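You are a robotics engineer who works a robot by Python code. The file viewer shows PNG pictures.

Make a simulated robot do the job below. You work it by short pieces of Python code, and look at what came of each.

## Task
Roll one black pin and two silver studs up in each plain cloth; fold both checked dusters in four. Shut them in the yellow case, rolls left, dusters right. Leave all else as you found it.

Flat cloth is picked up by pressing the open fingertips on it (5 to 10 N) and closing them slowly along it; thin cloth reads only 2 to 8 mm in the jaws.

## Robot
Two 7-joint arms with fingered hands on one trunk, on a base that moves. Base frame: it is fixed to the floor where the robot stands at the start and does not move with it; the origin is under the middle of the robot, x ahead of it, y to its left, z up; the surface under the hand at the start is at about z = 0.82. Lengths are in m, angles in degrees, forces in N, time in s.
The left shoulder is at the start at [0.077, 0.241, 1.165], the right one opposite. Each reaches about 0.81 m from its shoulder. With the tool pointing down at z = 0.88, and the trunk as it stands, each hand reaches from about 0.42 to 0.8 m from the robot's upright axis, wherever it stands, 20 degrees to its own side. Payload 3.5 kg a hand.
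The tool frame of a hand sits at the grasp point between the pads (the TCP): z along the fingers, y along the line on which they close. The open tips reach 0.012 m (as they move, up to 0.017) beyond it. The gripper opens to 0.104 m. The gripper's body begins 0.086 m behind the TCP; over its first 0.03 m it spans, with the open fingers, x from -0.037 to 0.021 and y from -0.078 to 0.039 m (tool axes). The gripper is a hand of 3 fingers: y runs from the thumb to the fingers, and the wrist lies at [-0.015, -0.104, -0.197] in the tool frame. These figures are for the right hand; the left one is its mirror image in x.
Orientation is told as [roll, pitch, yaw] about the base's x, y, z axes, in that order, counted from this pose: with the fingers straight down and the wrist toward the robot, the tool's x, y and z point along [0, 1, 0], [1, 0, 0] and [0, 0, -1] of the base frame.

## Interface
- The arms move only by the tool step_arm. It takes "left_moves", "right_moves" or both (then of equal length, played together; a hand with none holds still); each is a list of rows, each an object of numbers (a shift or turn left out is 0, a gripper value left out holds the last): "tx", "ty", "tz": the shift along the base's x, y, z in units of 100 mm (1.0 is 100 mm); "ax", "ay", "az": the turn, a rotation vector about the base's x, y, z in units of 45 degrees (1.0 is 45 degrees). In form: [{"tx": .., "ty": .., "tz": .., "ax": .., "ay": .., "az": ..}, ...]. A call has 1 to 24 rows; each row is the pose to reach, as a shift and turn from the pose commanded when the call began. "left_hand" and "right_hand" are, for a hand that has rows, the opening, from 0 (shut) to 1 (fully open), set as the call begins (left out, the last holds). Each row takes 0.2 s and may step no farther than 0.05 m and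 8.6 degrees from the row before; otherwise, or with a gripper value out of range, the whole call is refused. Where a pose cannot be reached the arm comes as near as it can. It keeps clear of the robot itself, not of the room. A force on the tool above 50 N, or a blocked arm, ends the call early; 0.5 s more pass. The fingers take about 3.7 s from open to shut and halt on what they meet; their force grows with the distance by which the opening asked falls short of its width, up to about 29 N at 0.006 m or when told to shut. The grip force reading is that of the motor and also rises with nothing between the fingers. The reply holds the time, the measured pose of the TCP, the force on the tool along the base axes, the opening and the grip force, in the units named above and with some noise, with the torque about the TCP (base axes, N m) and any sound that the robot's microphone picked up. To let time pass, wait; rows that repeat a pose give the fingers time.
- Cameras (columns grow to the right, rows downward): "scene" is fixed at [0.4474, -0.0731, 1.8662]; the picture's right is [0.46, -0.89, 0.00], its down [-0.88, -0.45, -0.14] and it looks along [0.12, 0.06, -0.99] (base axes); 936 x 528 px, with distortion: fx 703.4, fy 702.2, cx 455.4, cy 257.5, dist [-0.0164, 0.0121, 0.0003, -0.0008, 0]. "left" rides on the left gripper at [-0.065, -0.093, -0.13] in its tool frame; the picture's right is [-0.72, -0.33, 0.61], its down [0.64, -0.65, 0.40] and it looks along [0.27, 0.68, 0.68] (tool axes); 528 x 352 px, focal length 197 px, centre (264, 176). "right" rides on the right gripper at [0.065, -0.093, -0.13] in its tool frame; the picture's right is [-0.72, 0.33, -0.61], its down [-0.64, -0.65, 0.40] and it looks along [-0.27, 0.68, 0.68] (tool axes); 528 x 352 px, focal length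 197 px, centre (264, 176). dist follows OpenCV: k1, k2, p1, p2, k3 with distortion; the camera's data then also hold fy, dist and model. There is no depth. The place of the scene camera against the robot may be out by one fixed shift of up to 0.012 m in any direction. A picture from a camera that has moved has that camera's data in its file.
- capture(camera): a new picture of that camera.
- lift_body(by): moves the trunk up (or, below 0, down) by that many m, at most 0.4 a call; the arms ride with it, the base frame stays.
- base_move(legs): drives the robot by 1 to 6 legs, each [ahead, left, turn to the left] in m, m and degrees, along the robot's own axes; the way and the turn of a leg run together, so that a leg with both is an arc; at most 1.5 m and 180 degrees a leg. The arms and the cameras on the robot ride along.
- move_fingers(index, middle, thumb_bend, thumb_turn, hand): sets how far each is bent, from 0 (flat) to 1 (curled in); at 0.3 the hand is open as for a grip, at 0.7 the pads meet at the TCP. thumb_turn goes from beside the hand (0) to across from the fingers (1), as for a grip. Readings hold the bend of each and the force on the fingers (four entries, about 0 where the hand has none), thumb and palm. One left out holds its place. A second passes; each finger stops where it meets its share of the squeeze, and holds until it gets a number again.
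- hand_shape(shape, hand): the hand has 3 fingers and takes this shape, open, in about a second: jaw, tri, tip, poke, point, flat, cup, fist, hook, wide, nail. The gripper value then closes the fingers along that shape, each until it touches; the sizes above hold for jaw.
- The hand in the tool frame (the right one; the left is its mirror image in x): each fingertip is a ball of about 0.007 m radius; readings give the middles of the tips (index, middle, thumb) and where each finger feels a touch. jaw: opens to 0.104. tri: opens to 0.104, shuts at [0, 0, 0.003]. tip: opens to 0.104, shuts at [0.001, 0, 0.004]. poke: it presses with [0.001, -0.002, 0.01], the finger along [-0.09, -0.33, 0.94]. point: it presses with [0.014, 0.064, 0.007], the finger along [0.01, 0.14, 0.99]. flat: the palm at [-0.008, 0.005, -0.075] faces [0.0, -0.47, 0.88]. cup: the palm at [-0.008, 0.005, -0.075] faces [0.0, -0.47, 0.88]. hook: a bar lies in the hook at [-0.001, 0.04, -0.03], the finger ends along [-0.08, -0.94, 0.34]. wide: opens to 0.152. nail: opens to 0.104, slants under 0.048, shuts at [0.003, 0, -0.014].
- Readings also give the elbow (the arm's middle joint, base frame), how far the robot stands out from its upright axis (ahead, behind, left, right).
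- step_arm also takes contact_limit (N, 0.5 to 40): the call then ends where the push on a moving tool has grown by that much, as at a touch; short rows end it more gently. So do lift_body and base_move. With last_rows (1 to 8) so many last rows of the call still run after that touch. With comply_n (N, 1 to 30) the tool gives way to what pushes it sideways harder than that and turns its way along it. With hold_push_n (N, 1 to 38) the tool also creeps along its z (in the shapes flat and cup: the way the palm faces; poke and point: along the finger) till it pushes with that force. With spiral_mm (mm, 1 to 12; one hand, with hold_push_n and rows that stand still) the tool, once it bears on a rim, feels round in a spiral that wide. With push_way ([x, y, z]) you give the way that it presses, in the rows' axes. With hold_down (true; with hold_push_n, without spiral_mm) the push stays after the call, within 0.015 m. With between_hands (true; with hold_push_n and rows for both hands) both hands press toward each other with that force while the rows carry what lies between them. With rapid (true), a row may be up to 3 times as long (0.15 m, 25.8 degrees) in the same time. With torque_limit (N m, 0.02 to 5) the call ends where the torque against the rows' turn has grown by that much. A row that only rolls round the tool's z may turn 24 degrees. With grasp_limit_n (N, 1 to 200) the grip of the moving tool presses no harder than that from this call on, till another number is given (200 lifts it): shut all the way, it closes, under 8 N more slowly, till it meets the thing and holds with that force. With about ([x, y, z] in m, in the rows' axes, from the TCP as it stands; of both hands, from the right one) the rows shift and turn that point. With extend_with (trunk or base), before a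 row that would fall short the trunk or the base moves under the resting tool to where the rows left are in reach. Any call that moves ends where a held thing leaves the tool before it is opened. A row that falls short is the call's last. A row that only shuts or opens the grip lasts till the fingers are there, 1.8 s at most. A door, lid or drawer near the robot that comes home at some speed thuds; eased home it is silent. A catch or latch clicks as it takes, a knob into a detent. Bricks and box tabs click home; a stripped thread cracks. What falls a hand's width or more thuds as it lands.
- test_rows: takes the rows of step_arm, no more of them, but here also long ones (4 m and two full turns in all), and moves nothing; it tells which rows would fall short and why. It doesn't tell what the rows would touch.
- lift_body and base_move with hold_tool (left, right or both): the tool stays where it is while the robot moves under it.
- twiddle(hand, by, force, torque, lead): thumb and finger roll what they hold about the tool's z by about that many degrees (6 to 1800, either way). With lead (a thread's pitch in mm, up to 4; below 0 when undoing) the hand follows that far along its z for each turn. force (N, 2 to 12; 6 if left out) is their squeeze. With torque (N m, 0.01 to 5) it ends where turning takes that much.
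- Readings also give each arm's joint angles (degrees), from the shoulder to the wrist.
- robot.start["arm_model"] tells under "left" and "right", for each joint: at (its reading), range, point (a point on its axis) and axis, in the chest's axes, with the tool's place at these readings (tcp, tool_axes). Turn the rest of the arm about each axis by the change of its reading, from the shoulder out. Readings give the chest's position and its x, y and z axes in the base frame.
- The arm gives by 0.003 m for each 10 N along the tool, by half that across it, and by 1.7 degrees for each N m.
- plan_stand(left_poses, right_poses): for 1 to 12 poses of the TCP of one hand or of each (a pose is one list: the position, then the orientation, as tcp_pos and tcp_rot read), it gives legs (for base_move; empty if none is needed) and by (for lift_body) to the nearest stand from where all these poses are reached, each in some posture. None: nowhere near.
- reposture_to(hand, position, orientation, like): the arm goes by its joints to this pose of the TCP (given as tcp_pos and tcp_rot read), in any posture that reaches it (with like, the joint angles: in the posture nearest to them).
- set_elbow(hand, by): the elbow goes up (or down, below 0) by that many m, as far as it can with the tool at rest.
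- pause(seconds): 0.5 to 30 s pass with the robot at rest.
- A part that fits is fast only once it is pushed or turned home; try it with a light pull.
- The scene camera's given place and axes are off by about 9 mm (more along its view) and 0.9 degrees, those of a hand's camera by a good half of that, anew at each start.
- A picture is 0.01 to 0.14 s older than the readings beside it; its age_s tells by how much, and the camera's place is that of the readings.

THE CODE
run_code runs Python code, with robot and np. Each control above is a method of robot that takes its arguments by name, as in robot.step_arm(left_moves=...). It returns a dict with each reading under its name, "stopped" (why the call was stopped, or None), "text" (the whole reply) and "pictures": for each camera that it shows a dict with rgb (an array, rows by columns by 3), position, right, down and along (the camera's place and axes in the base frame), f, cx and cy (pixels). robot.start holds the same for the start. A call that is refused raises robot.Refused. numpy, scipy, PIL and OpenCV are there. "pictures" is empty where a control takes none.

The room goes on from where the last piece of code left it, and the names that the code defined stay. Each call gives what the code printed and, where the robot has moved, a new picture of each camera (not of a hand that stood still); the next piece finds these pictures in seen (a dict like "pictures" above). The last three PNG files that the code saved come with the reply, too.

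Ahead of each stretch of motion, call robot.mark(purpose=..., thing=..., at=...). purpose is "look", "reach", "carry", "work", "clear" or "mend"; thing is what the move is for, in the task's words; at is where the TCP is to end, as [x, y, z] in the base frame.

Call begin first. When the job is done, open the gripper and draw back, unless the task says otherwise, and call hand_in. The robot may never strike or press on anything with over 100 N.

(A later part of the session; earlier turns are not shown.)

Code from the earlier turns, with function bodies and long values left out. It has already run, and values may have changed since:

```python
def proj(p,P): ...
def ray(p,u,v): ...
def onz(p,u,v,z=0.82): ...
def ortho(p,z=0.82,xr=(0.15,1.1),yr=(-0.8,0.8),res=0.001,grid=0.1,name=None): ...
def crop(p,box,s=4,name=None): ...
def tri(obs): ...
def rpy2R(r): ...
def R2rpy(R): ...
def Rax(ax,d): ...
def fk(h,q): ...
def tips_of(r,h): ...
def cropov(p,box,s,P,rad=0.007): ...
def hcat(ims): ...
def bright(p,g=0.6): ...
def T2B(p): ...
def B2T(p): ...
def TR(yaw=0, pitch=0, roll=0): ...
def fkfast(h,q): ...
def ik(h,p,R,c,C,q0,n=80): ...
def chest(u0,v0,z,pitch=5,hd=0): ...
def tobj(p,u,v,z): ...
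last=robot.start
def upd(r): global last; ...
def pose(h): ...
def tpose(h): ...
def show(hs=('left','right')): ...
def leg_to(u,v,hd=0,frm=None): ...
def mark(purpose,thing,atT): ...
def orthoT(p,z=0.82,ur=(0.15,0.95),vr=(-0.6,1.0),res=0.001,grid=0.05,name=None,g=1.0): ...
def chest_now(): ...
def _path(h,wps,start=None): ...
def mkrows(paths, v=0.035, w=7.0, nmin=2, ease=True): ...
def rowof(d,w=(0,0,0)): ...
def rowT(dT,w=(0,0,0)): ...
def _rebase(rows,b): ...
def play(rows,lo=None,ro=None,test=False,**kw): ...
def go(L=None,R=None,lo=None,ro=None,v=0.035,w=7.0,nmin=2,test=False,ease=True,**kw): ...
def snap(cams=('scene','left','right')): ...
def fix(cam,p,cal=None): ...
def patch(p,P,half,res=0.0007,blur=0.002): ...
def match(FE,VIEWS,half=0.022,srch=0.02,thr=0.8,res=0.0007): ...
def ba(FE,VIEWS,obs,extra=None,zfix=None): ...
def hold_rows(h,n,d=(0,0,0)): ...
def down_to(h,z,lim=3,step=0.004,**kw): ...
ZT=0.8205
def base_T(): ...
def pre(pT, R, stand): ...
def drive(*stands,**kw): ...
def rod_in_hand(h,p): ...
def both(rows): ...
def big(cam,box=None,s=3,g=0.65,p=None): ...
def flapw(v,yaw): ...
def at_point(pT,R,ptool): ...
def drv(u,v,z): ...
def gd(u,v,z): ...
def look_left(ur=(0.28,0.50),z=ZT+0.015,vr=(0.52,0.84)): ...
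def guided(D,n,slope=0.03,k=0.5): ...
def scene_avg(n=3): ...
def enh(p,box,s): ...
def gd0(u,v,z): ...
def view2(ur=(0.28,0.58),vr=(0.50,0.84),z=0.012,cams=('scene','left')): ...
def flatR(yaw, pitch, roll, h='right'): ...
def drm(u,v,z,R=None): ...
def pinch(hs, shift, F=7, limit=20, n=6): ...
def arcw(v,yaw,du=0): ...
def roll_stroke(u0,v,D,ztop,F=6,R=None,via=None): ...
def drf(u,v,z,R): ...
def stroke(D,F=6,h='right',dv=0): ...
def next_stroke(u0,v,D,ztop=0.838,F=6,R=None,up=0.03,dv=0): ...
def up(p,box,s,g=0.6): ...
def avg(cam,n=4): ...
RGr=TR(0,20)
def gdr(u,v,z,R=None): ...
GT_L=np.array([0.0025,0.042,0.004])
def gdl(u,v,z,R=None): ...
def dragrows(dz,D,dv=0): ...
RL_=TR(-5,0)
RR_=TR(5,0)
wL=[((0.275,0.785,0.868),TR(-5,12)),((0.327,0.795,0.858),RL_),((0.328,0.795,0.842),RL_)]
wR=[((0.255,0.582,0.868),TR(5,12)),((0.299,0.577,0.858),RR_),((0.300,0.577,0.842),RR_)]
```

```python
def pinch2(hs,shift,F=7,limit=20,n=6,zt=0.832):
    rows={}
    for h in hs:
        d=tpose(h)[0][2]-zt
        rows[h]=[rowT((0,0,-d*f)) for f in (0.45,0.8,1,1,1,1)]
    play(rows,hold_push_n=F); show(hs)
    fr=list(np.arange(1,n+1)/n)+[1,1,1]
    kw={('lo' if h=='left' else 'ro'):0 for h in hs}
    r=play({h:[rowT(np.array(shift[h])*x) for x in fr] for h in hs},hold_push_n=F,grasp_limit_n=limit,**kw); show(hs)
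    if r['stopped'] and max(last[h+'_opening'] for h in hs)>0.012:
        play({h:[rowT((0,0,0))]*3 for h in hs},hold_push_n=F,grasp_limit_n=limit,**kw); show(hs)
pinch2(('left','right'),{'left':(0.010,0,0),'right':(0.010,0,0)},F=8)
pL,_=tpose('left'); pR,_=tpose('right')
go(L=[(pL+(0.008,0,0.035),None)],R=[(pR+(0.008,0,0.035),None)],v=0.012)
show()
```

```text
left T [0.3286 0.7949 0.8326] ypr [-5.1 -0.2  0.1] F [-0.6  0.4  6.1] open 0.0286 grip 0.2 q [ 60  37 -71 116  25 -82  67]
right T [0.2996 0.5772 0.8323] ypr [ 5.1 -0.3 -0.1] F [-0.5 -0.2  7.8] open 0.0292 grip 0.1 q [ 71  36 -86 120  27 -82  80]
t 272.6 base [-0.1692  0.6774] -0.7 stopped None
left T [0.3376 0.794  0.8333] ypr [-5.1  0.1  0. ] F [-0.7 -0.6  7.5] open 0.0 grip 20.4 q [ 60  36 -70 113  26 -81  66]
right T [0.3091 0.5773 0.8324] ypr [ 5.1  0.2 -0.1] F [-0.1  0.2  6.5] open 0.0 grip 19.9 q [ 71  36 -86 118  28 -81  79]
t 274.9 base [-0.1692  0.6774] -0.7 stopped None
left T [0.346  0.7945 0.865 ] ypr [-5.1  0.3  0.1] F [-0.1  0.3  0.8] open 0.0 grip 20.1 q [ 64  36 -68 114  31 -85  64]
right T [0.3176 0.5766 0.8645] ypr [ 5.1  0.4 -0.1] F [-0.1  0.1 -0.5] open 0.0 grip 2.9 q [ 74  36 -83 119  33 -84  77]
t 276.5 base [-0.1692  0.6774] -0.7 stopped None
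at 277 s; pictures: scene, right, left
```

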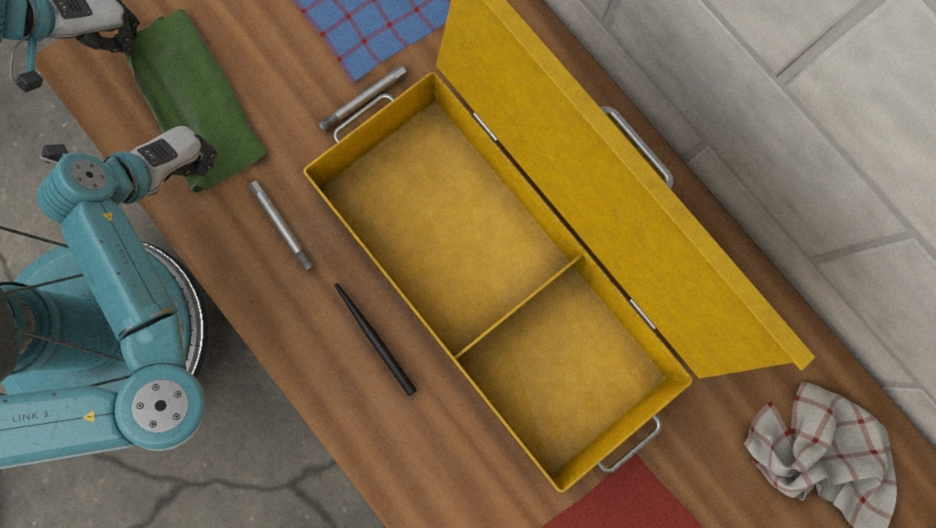

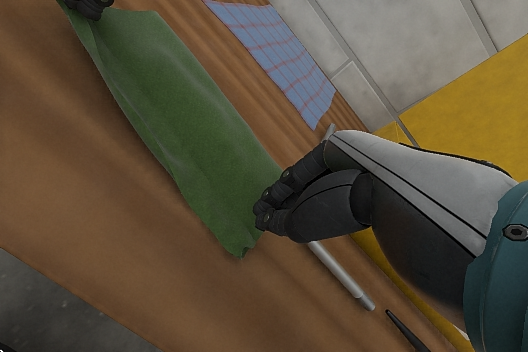

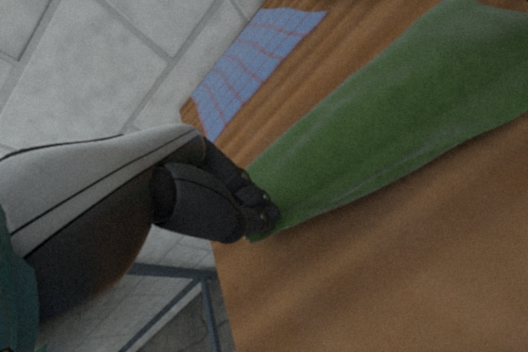

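```python
pl=avg('left'); pr=avg('right'); ps=avg('scene')
up(pr,(40,0,320,290),3.5).save('a.png'); up(pl,(220,0,528,260),3.5).save('b.png')
hcat([orthoT(fix('scene',ps),z=ZT+0.006,ur=(0.24,0.48),vr=(0.50,0.86),res=0.0005,grid=0.02,g=0.6),orthoT(fix('right',pr),z=ZT+0.004,ur=(0.24,0.48),vr=(0.50,0.86),res=0.0005,grid=0.02,g=0.6)]).save('c.png')
```

```text
at 277 s; pictures: a.png, b.png, c.png
```

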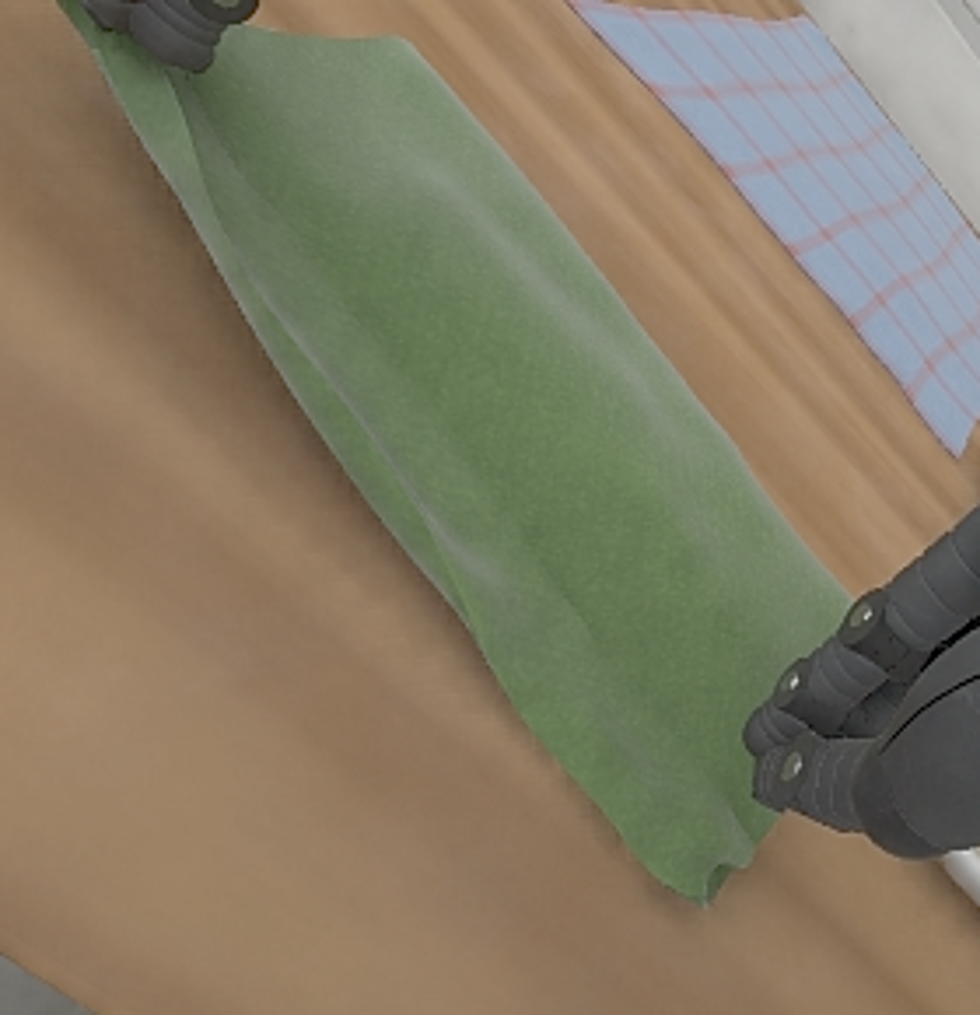

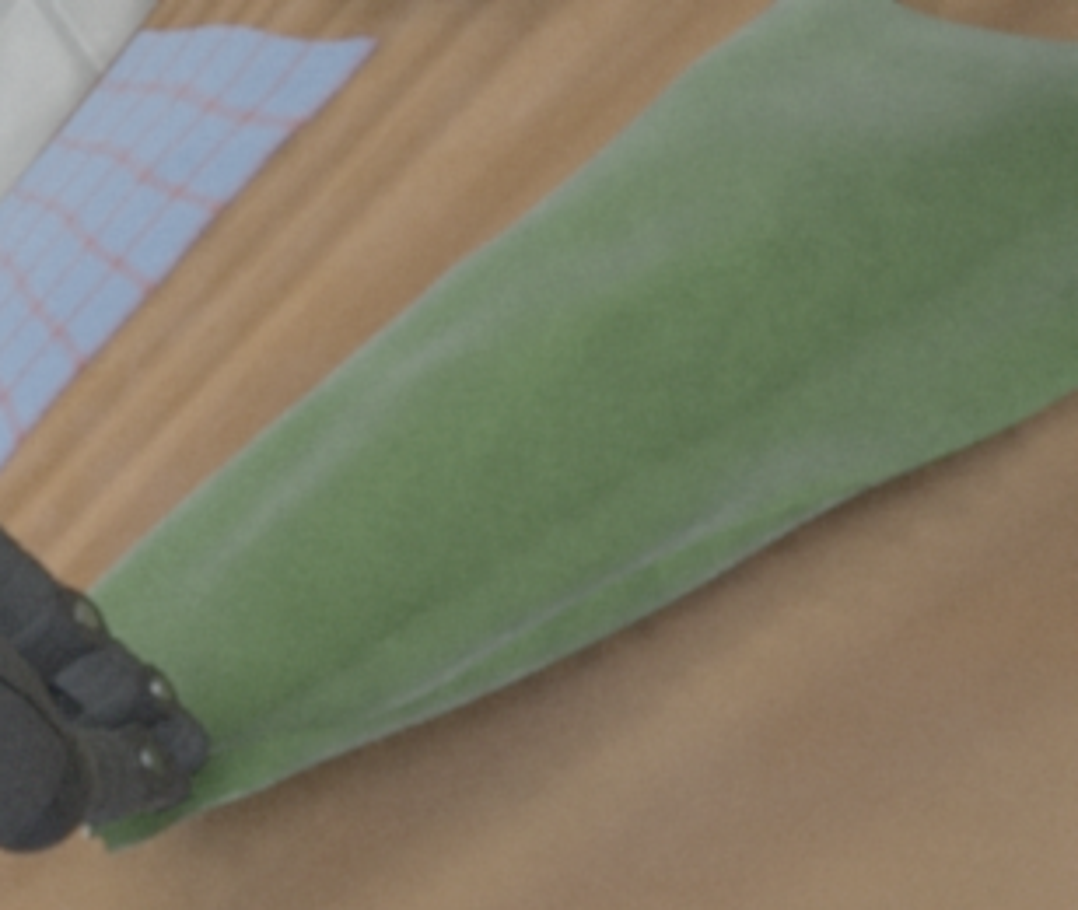

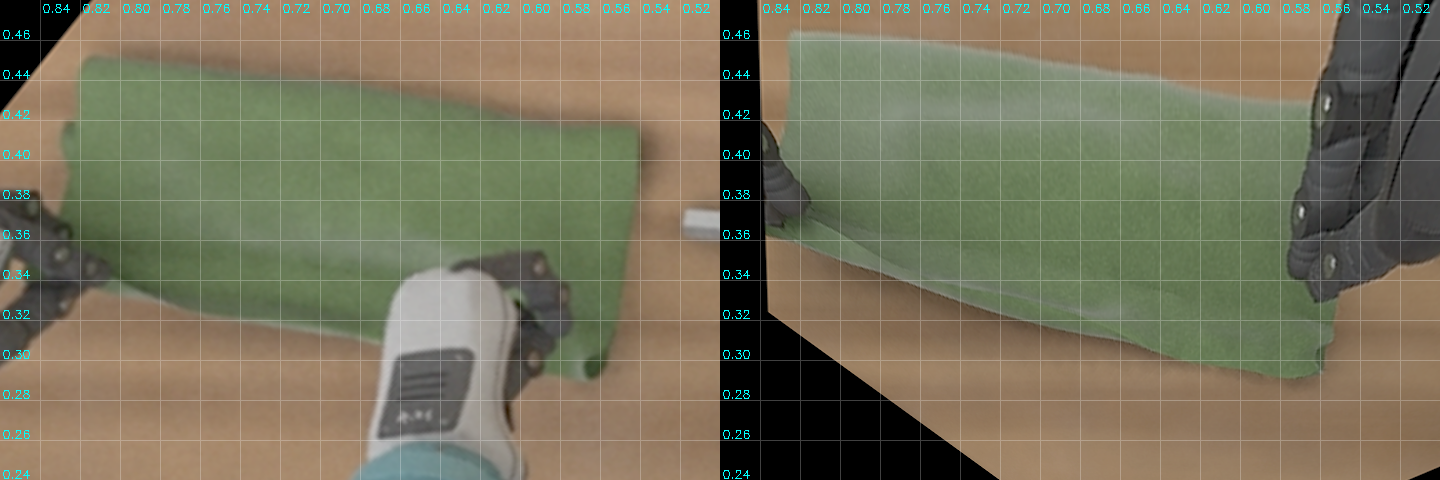

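```python
mark('mend','green cloth roll',(0.313,0.58,0.833))
go(R=[((0.3135,0.581,0.843),RR_)],ro=0.031,v=0.005,nmin=6)
print(B2T(tips_of(last,'right')))
pinch2(('right',),{'right':(0.011,0,0)},F=8)
pR,_=tpose('right')
go(R=[(pR+(0.004,0,0.035),None)],v=0.012)
show()
```

```text
[[0.3346 0.5885 0.8382]
 [0.3359 0.571  0.838 ]
 [0.2892 0.5786 0.8402]]
right T [0.3147 0.5815 0.8317] ypr [ 5.1 -0.5 -0.1] F [1.8 1.  7.8] open 0.0222 grip 1.3 q [ 70  35 -85 117  27 -81  78]
t 280.4 base [-0.1692  0.6774] -0.7 stopped None
right T [0.3245 0.5815 0.8313] ypr [ 5.2 -0.2 -0.1] F [-1.5 -0.   8.9] open 0.0081 grip 20.0 q [ 70  34 -84 114  28 -80  77]
t 282.3 base [-0.1692  0.6774] -0.7 stopped None
left T [0.3461 0.7949 0.8648] ypr [-5.1  0.3  0.1] F [-0.1  0.2  1.4] open 0.0 grip 19.8 q [ 64  36 -68 114  31 -85  64]
right T [0.3282 0.5812 0.8624] ypr [ 5.1  0.1 -0.1] F [-0.   0.5 -0.4] open 0.0064 grip 20.3 q [ 73  34 -81 116  32 -83  75]
t 283.7 base [-0.1692  0.6774] -0.7 stopped None
at 284 s; pictures: scene, right
```

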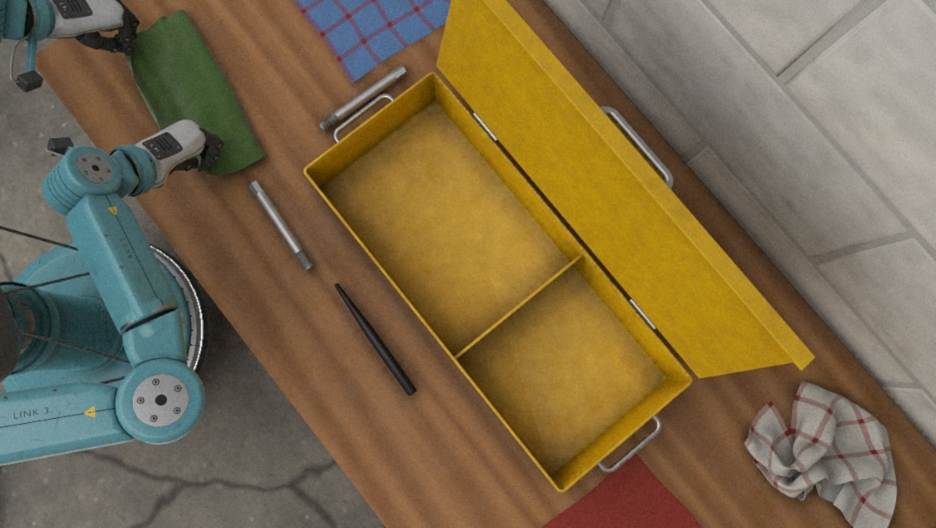

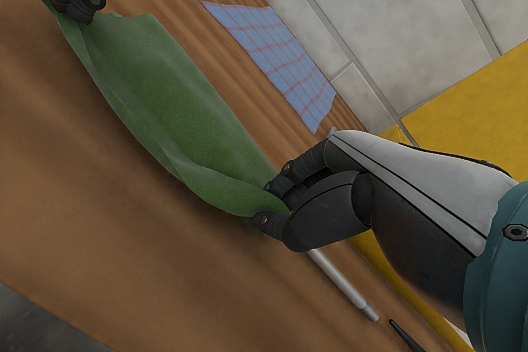

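```python
mark('mend','green cloth roll',(0.41,0.581,0.908))
go(L=[((0.375,0.795,0.897),None),((0.432,0.795,0.922),None)],R=[((0.357,0.581,0.888),None),((0.408,0.581,0.908),None)],v=0.015)
show()
pl=avg('left'); pr=avg('right'); ps=avg('scene')
up(pr,(20,0,340,320),3).save('a.png'); up(pl,(200,0,528,330),3).save('b.png')
hcat([orthoT(fix('left',pl),z=ZT+0.012,ur=(0.28,0.50),vr=(0.50,0.86),res=0.0005,grid=0.02,g=0.6),orthoT(fix('right',pr),z=ZT+0.012,ur=(0.28,0.50),vr=(0.50,0.86),res=0.0005,grid=0.02,g=0.6)]).save('c.png')
```

```text
left T [0.4327 0.7949 0.9224] ypr [-5.1  0.1 -0.1] F [-0.3 -0.7  0.7] open 0.0 grip 19.7 q [ 74  29 -64  95  40 -81  52]
right T [0.4076 0.5809 0.9075] ypr [ 5.1  0.1 -0.1] F [-0.4  0.4 -0.4] open 0.006 grip 20.0 q [ 80  29 -77  99  42 -78  63]
t 286.0 base [-0.1692  0.6774] -0.7 stopped None
at 286 s; pictures: scene, right, left, a.png, b.png, c.png
```

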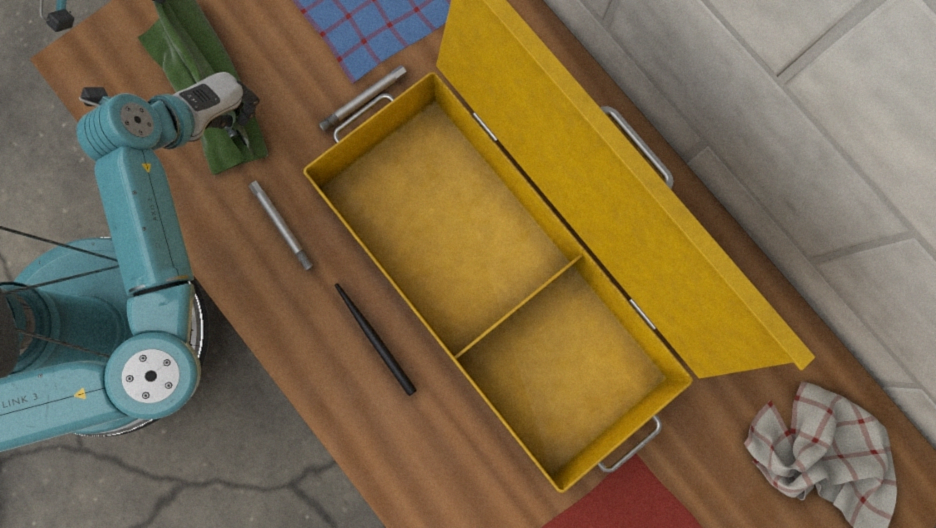

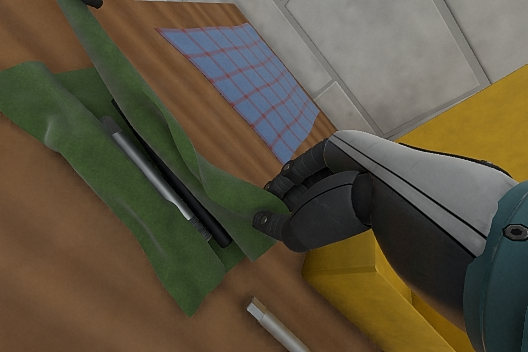

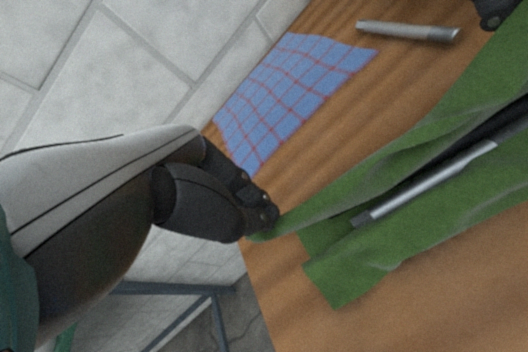

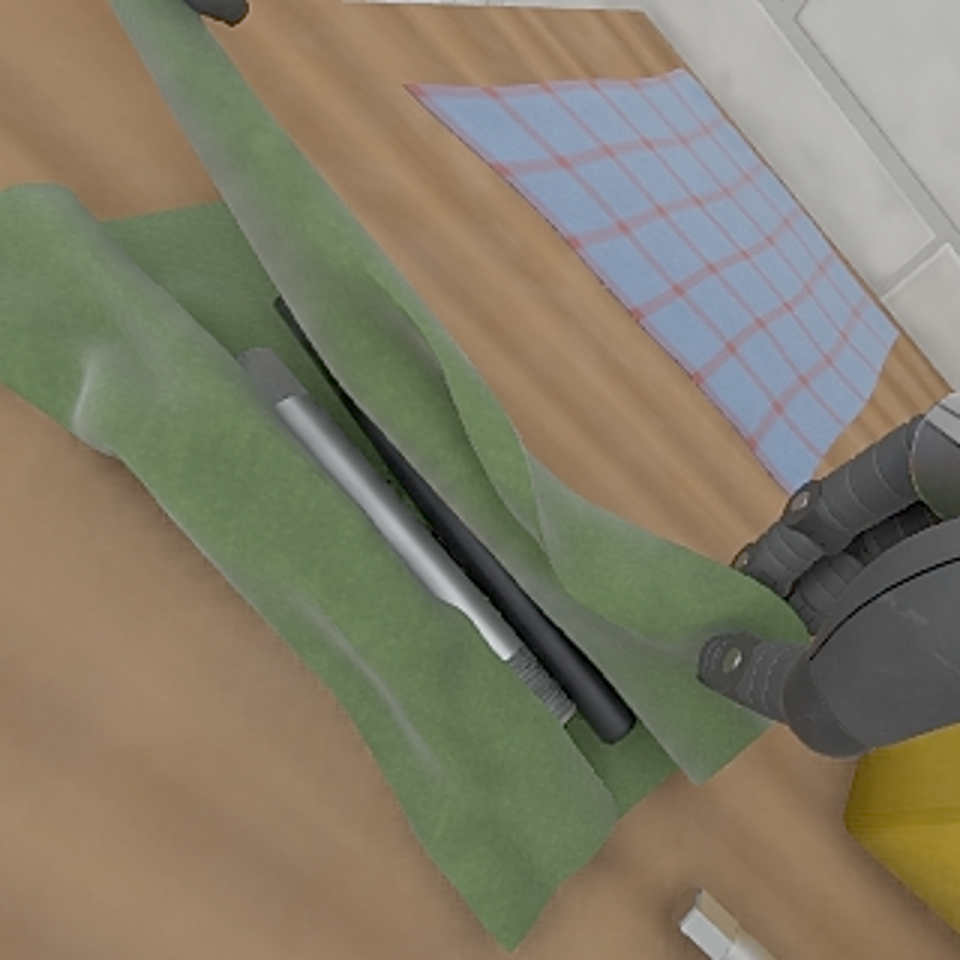

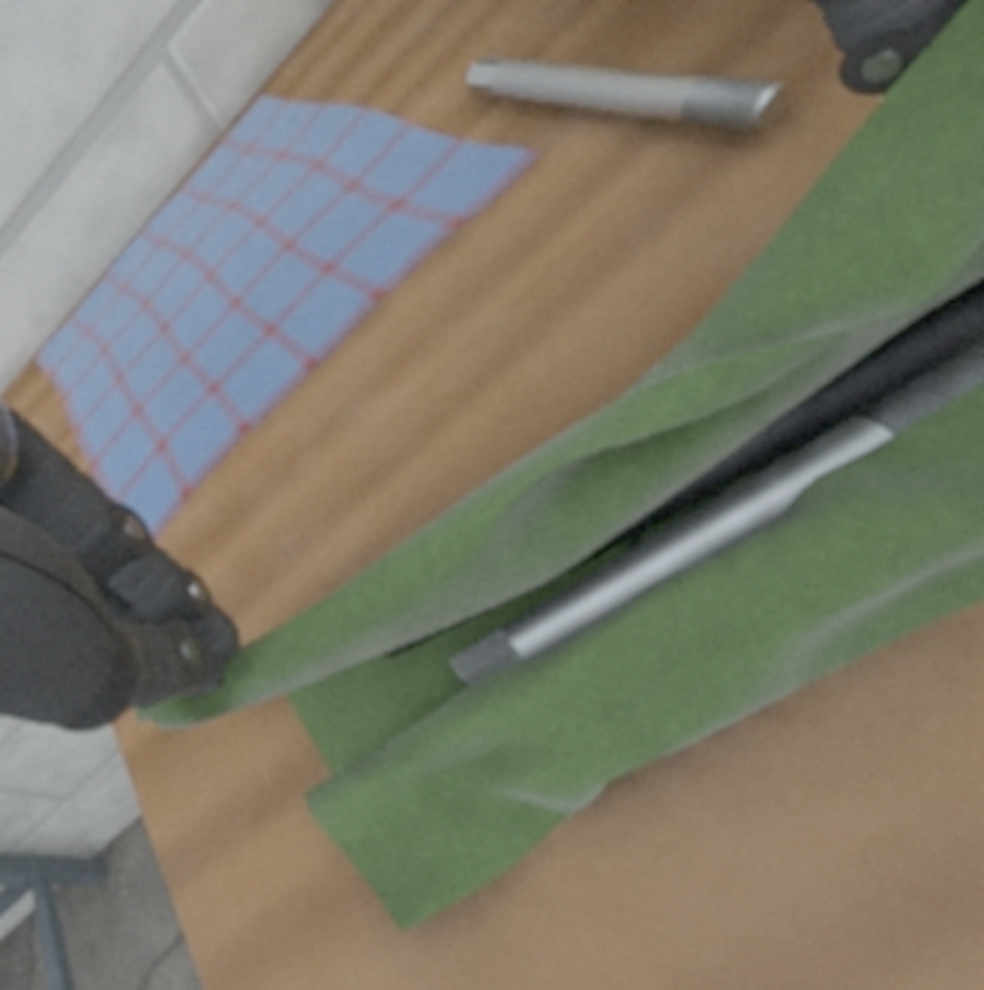

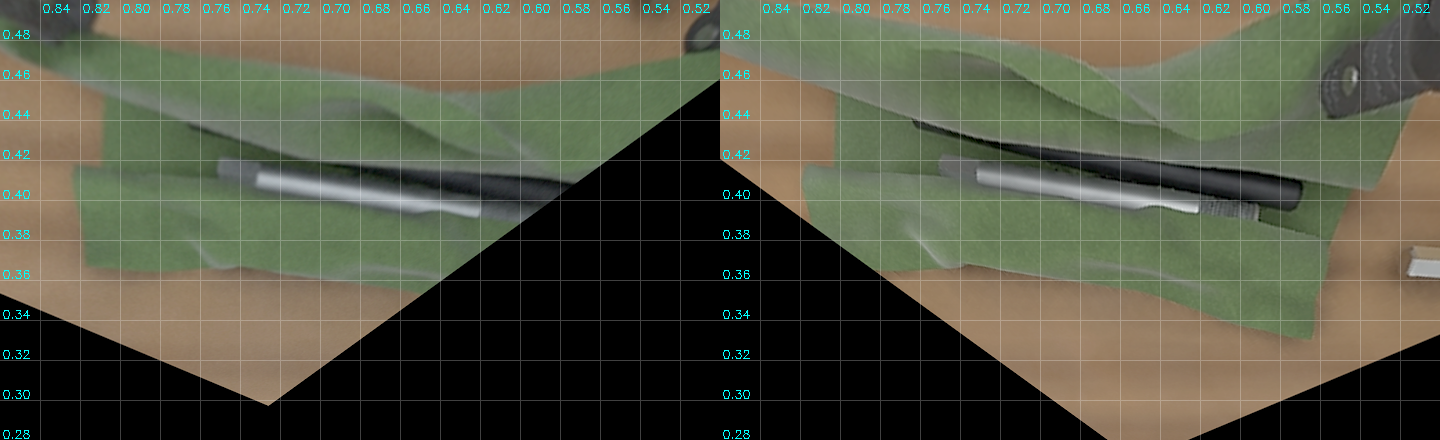

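```python
mark('work','green cloth roll',(0.30,0.581,0.85))
go(L=[((0.385,0.797,0.915),None),((0.335,0.797,0.885),None),((0.312,0.797,0.862),None)],R=[((0.365,0.579,0.902),None),((0.322,0.579,0.878),None),((0.302,0.579,0.858),None)],v=0.011)
show()
view2(ur=(0.24,0.48),vr=(0.48,0.88),z=0.010,cams=('scene','right'))
```

```text
left T [0.3114 0.797  0.8621] ypr [-5.2  0.  -0.1] F [ 0.9 -0.8  1.4] open 0.0 grip 20.1 q [ 61  38 -69 122  28 -87  68]
right T [0.3018 0.579  0.8583] ypr [ 5.1  0.1 -0.1] F [ 1.4  0.2 -0.1] open 0.006 grip 20.1 q [ 71  36 -82 122  30 -86  78]
t 289.4 base [-0.1692  0.6774] -0.7 stopped None
at 290 s; pictures: scene, right, left, c.png
```

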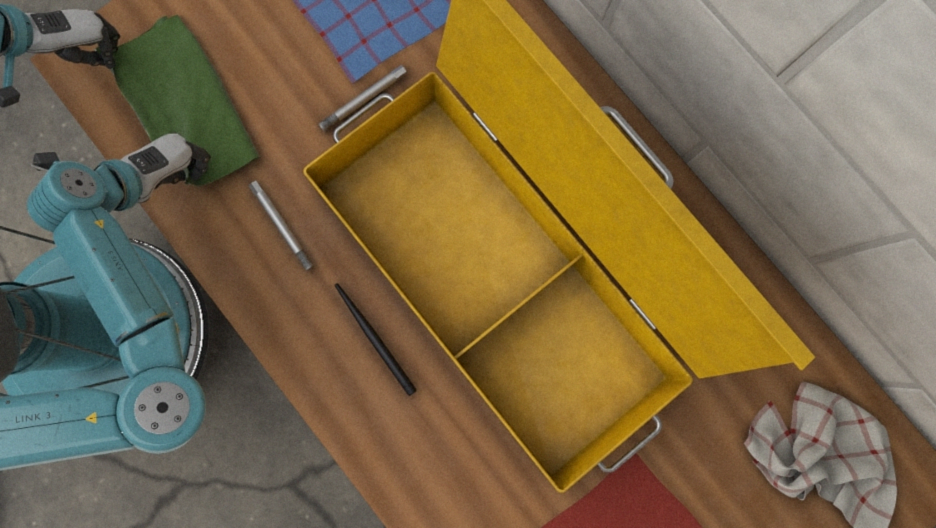

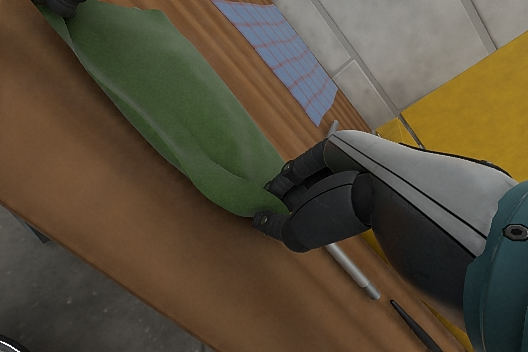

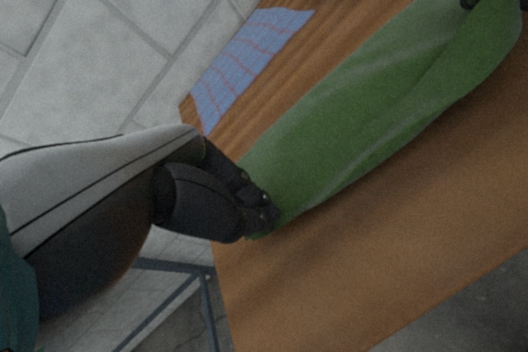

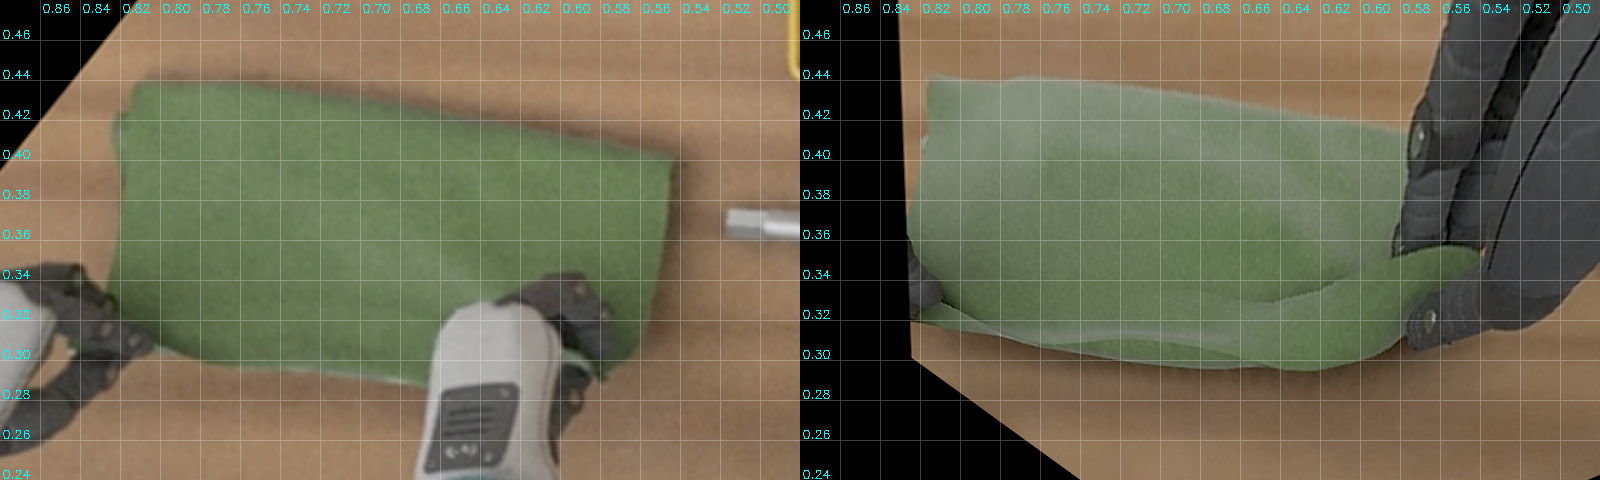

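```python
go(L=[((0.292,0.798,0.850),None),((0.277,0.798,0.842),None)],R=[((0.288,0.578,0.848),None),((0.278,0.578,0.842),None)],v=0.006)
show()
view2(ur=(0.22,0.46),vr=(0.48,0.88),z=0.010,cams=('scene','right'))
```

```text
left T [0.2766 0.798  0.8415] ypr [-5.1  0.1 -0.1] F [ 0.7 -0.3  0.8] open 0.0 grip 19.4 q [ 57  40 -72 127  23 -88  72]
right T [0.2787 0.5776 0.8419] ypr [ 5.1  0.1 -0.1] F [ 0.6  1.  -0.6] open 0.006 grip 19.6 q [ 69  37 -85 125  26 -87  81]
t 291.6 base [-0.1692  0.6774] -0.7 stopped None
at 292 s; pictures: scene, right, left, c.png
```

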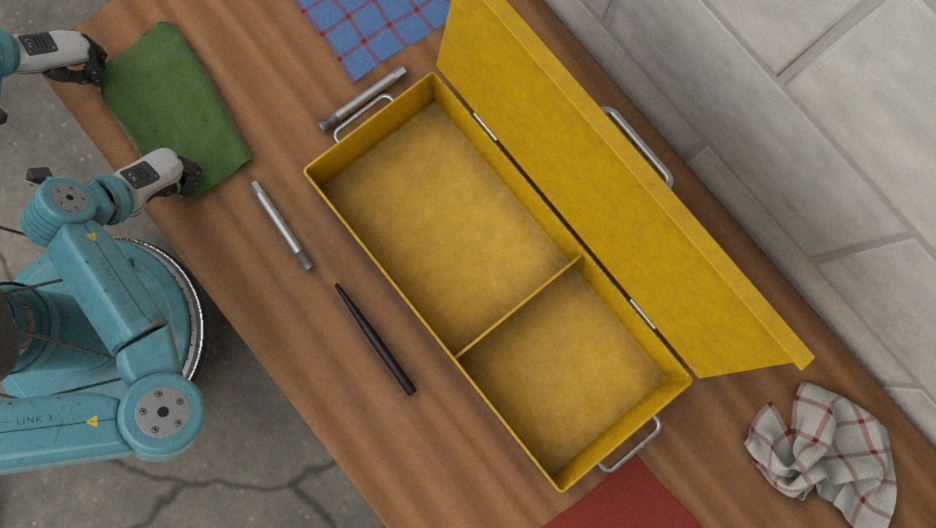

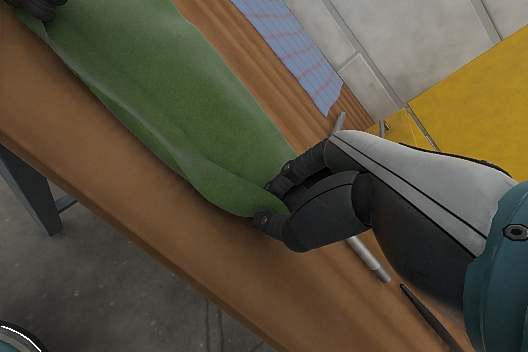

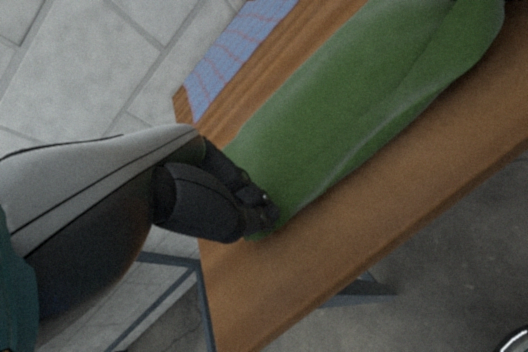

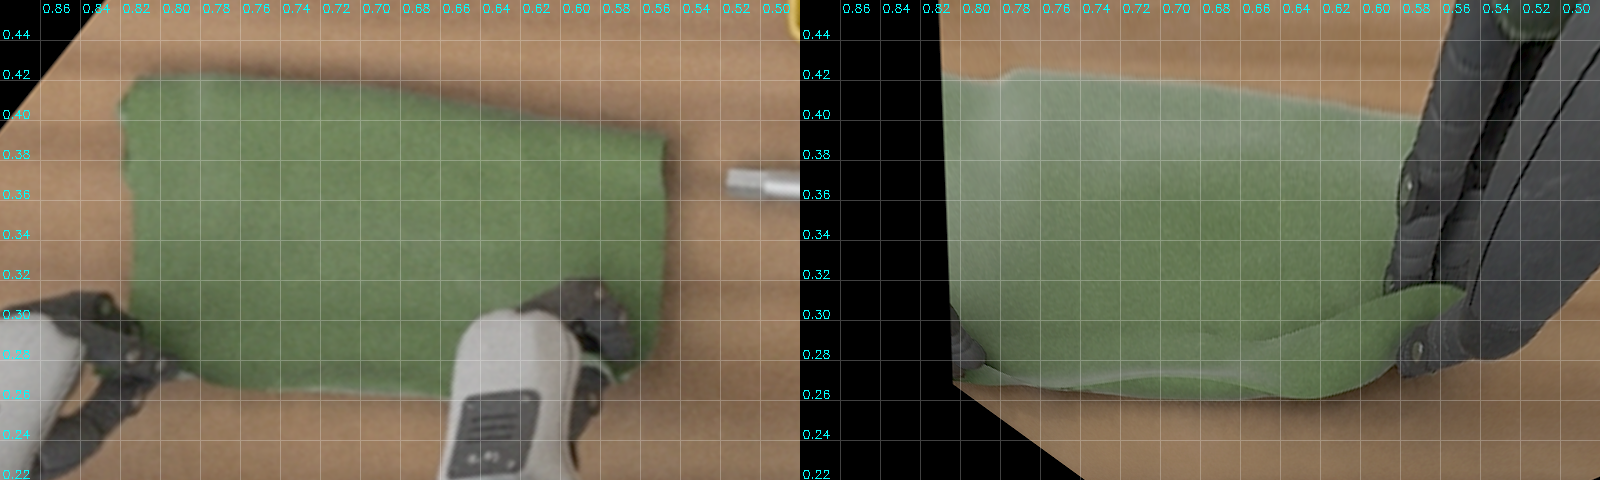

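```python
mark('clear','green cloth roll',(0.24,0.578,0.875))
rows=[rowT((0,0,-0.002)),rowT((0,0,-0.004)),rowT((-0.001,0,-0.005)),rowT((-0.004,0,-0.005))]+[rowT((-d,0,-0.005)) for d in (0.010,0.017,0.024,0.031,0.038,0.043)]+[rowT((-0.046,0,0.002)),rowT((-0.044,0,0.018)),rowT((-0.038,0,0.034)),rowT((-0.034,0,0.040))]
play(both(rows),lo=0.022,ro=0.026)
show()
view2(ur=(0.20,0.46),vr=(0.48,0.88),z=0.004,cams=('left','right'))
```

```text
left T [0.2431 0.7983 0.8817] ypr [-5.1  0.1 -0.1] F [ 0.1 -0.6  1.1] open 0.02 grip 0.1 q [ 58  41 -69 137  26 -98  74]
right T [0.2445 0.5779 0.8819] ypr [ 5.1  0.2 -0.1] F [ 0.2  0.2 -0.4] open 0.0266 grip 0.0 q [ 71  37 -82 135  30 -96  84]
t 295.2 base [-0.1692  0.6774] -0.7 stopped None
at 295 s; pictures: scene, right, left, c.png
```

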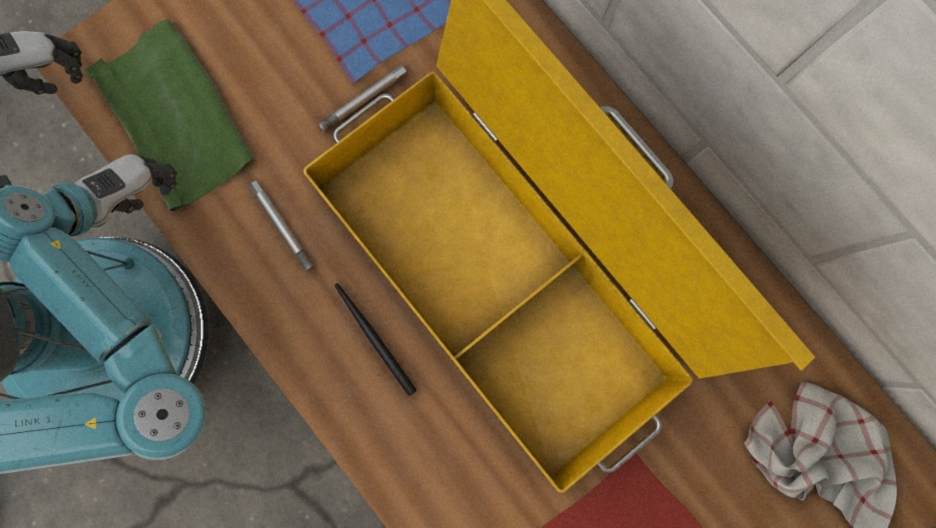

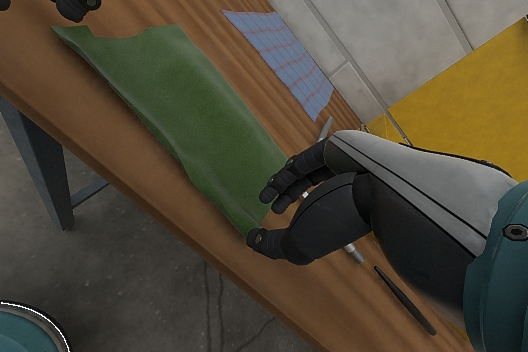

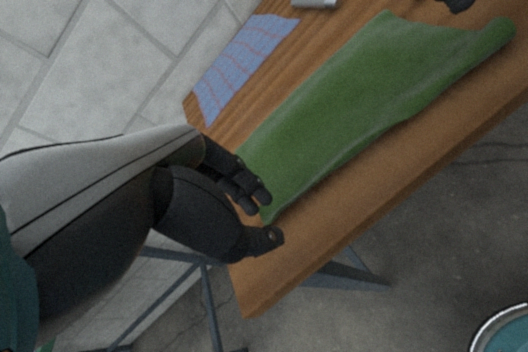

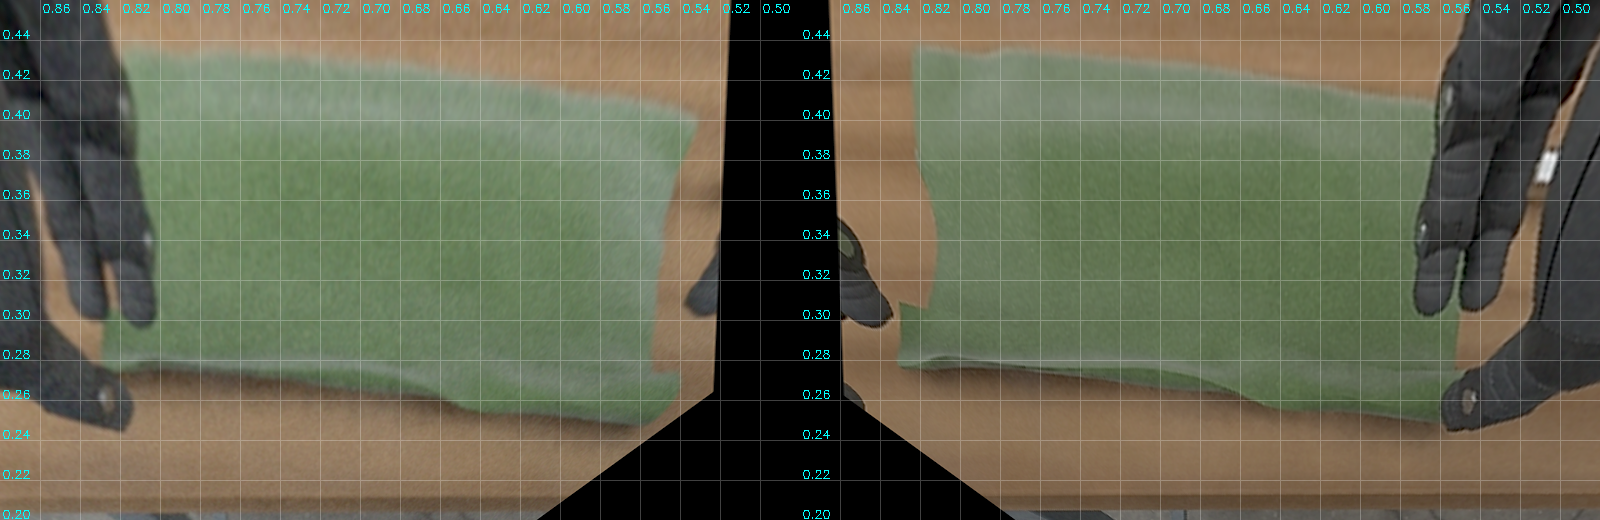

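```python
RC=TR(-6,0)
mark('reach','green cloth roll',(0.363,0.573,0.833))
wL=[((0.33,0.798,0.888),TR(-5.5,0)),((0.390,0.799,0.870),RC),((0.3925,0.799,0.846),RC)]
wR=[((0.31,0.576,0.888),TR(-1,0)),((0.361,0.573,0.870),RC),((0.3625,0.573,0.846),RC)]
go(L=wL,R=wR,lo=0.066,ro=0.066,v=0.016,grasp_limit_n=29)
show(); print(B2T(tips_of(last,'left')),B2T(tips_of(last,'right')))
view2(ur=(0.24,0.48),vr=(0.48,0.88),z=0.006,cams=('scene','right'))
```

```text
left T [0.3925 0.7992 0.8452] ypr [-5.6  0.2  0. ] F [ 0.5 -0.4  1.2] open 0.0671 grip 0.1 q [ 64  33 -68 101  31 -76  58]
right T [0.3622 0.5731 0.8457] ypr [-6.1 -0.3 -0.2] F [ 0.4 -0.   0.1] open 0.0656 grip 0.0 q [ 72  30 -81 106  29 -86  81]
t 298.2 base [-0.1692  0.6774] -0.7 stopped None
[[0.4314 0.7897 0.8395]
 [0.4327 0.806  0.8409]
 [0.3515 0.8027 0.8421]] [[0.4019 0.5751 0.8416]
 [0.401  0.558  0.8417]
 [0.321  0.5776 0.8415]]
at 298 s; pictures: scene, right, left, c.png
```

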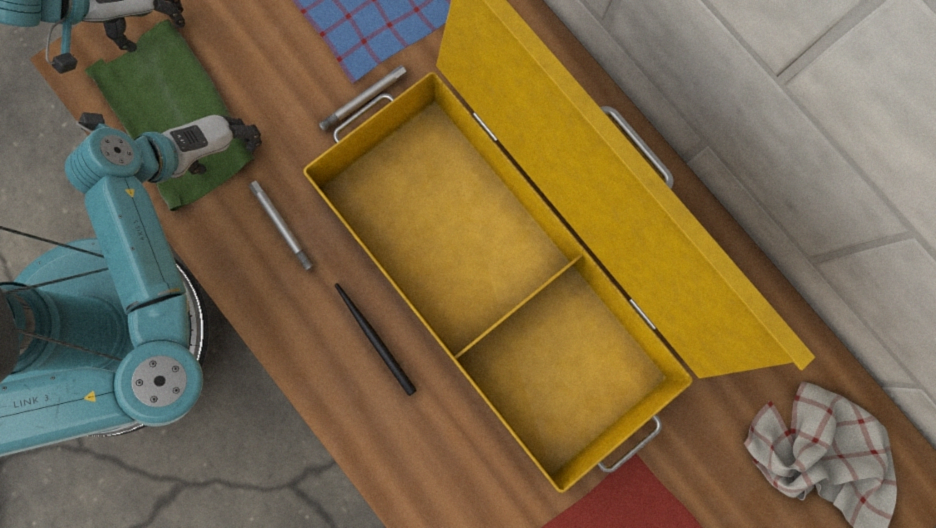

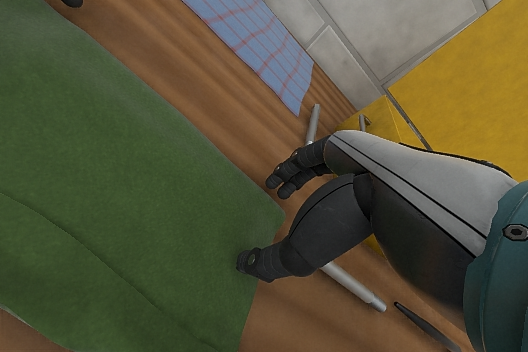

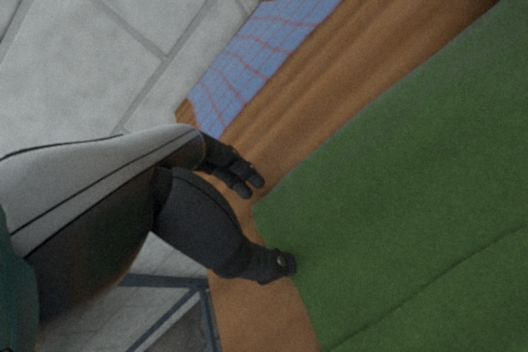

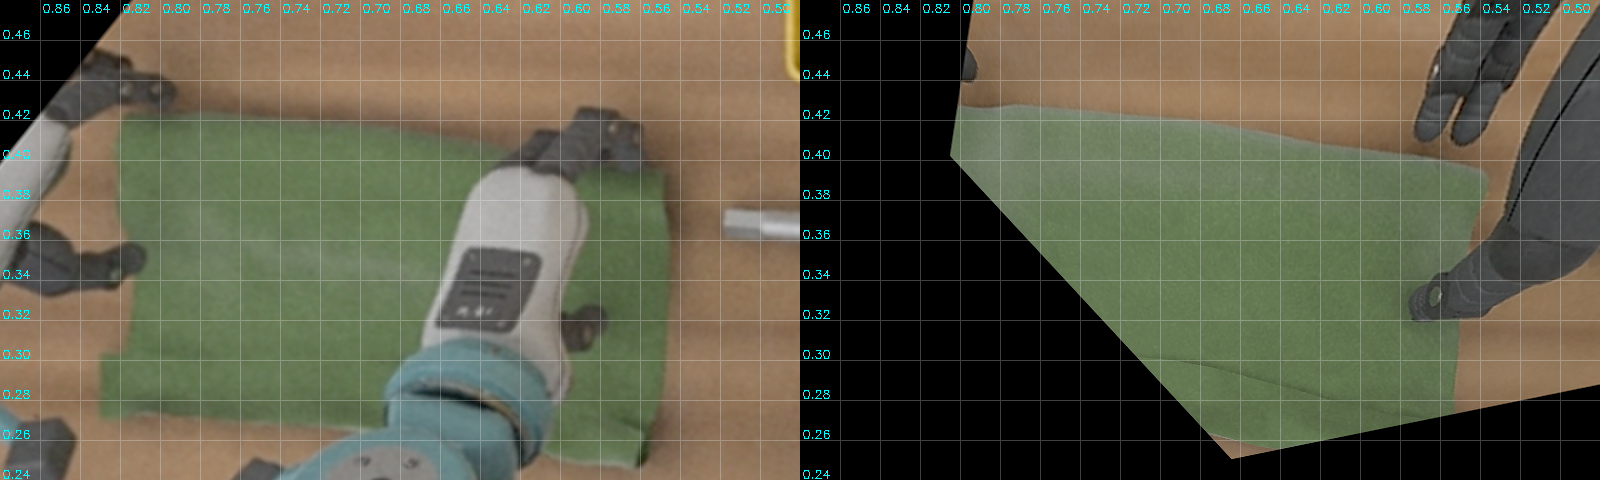

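```python
go(L=[((0.390,0.794,0.838),RC)],R=[((0.362,0.573,0.838),RC)],lo=0.073,ro=0.073,v=0.004,nmin=3)
pinch2(('left','right'),{'left':(0.002,-0.002,0),'right':(0.005,0.001,0)},F=7,limit=29,n=12)
view2(ur=(0.24,0.48),vr=(0.48,0.88),z=0.010,cams=('scene','right'))
```

```text
left T [0.3901 0.7932 0.8317] ypr [-6.1 -0.2  0.3] F [0.4 0.9 5.5] open 0.0745 grip 0.1 q [ 63  32 -68 100  29 -75  58]
right T [0.3636 0.5726 0.8318] ypr [-6.3 -0.2  0.1] F [-0.3 -1.6  7.6] open 0.0752 grip 0.0 q [ 70  30 -81 105  28 -84  81]
t 301.3 base [-0.1693  0.6774] -0.7 stopped None
left T [0.3917 0.7922 0.8331] ypr [-6.1 -0.3  0.2] F [-1.5  1.4  6.4] open 0.0 grip 29.4 q [ 63  31 -68 100  29 -75  58]
right T [0.3668 0.5732 0.8323] ypr [-6.2  0.   0.1] F [-2.9 -2.6  7.8] open 0.0 grip 30.0 q [ 70  29 -81 104  28 -83  80]
t 308.0 base [-0.1692  0.6774] -0.7 stopped None
at 308 s; pictures: scene, right, left, c.png
```

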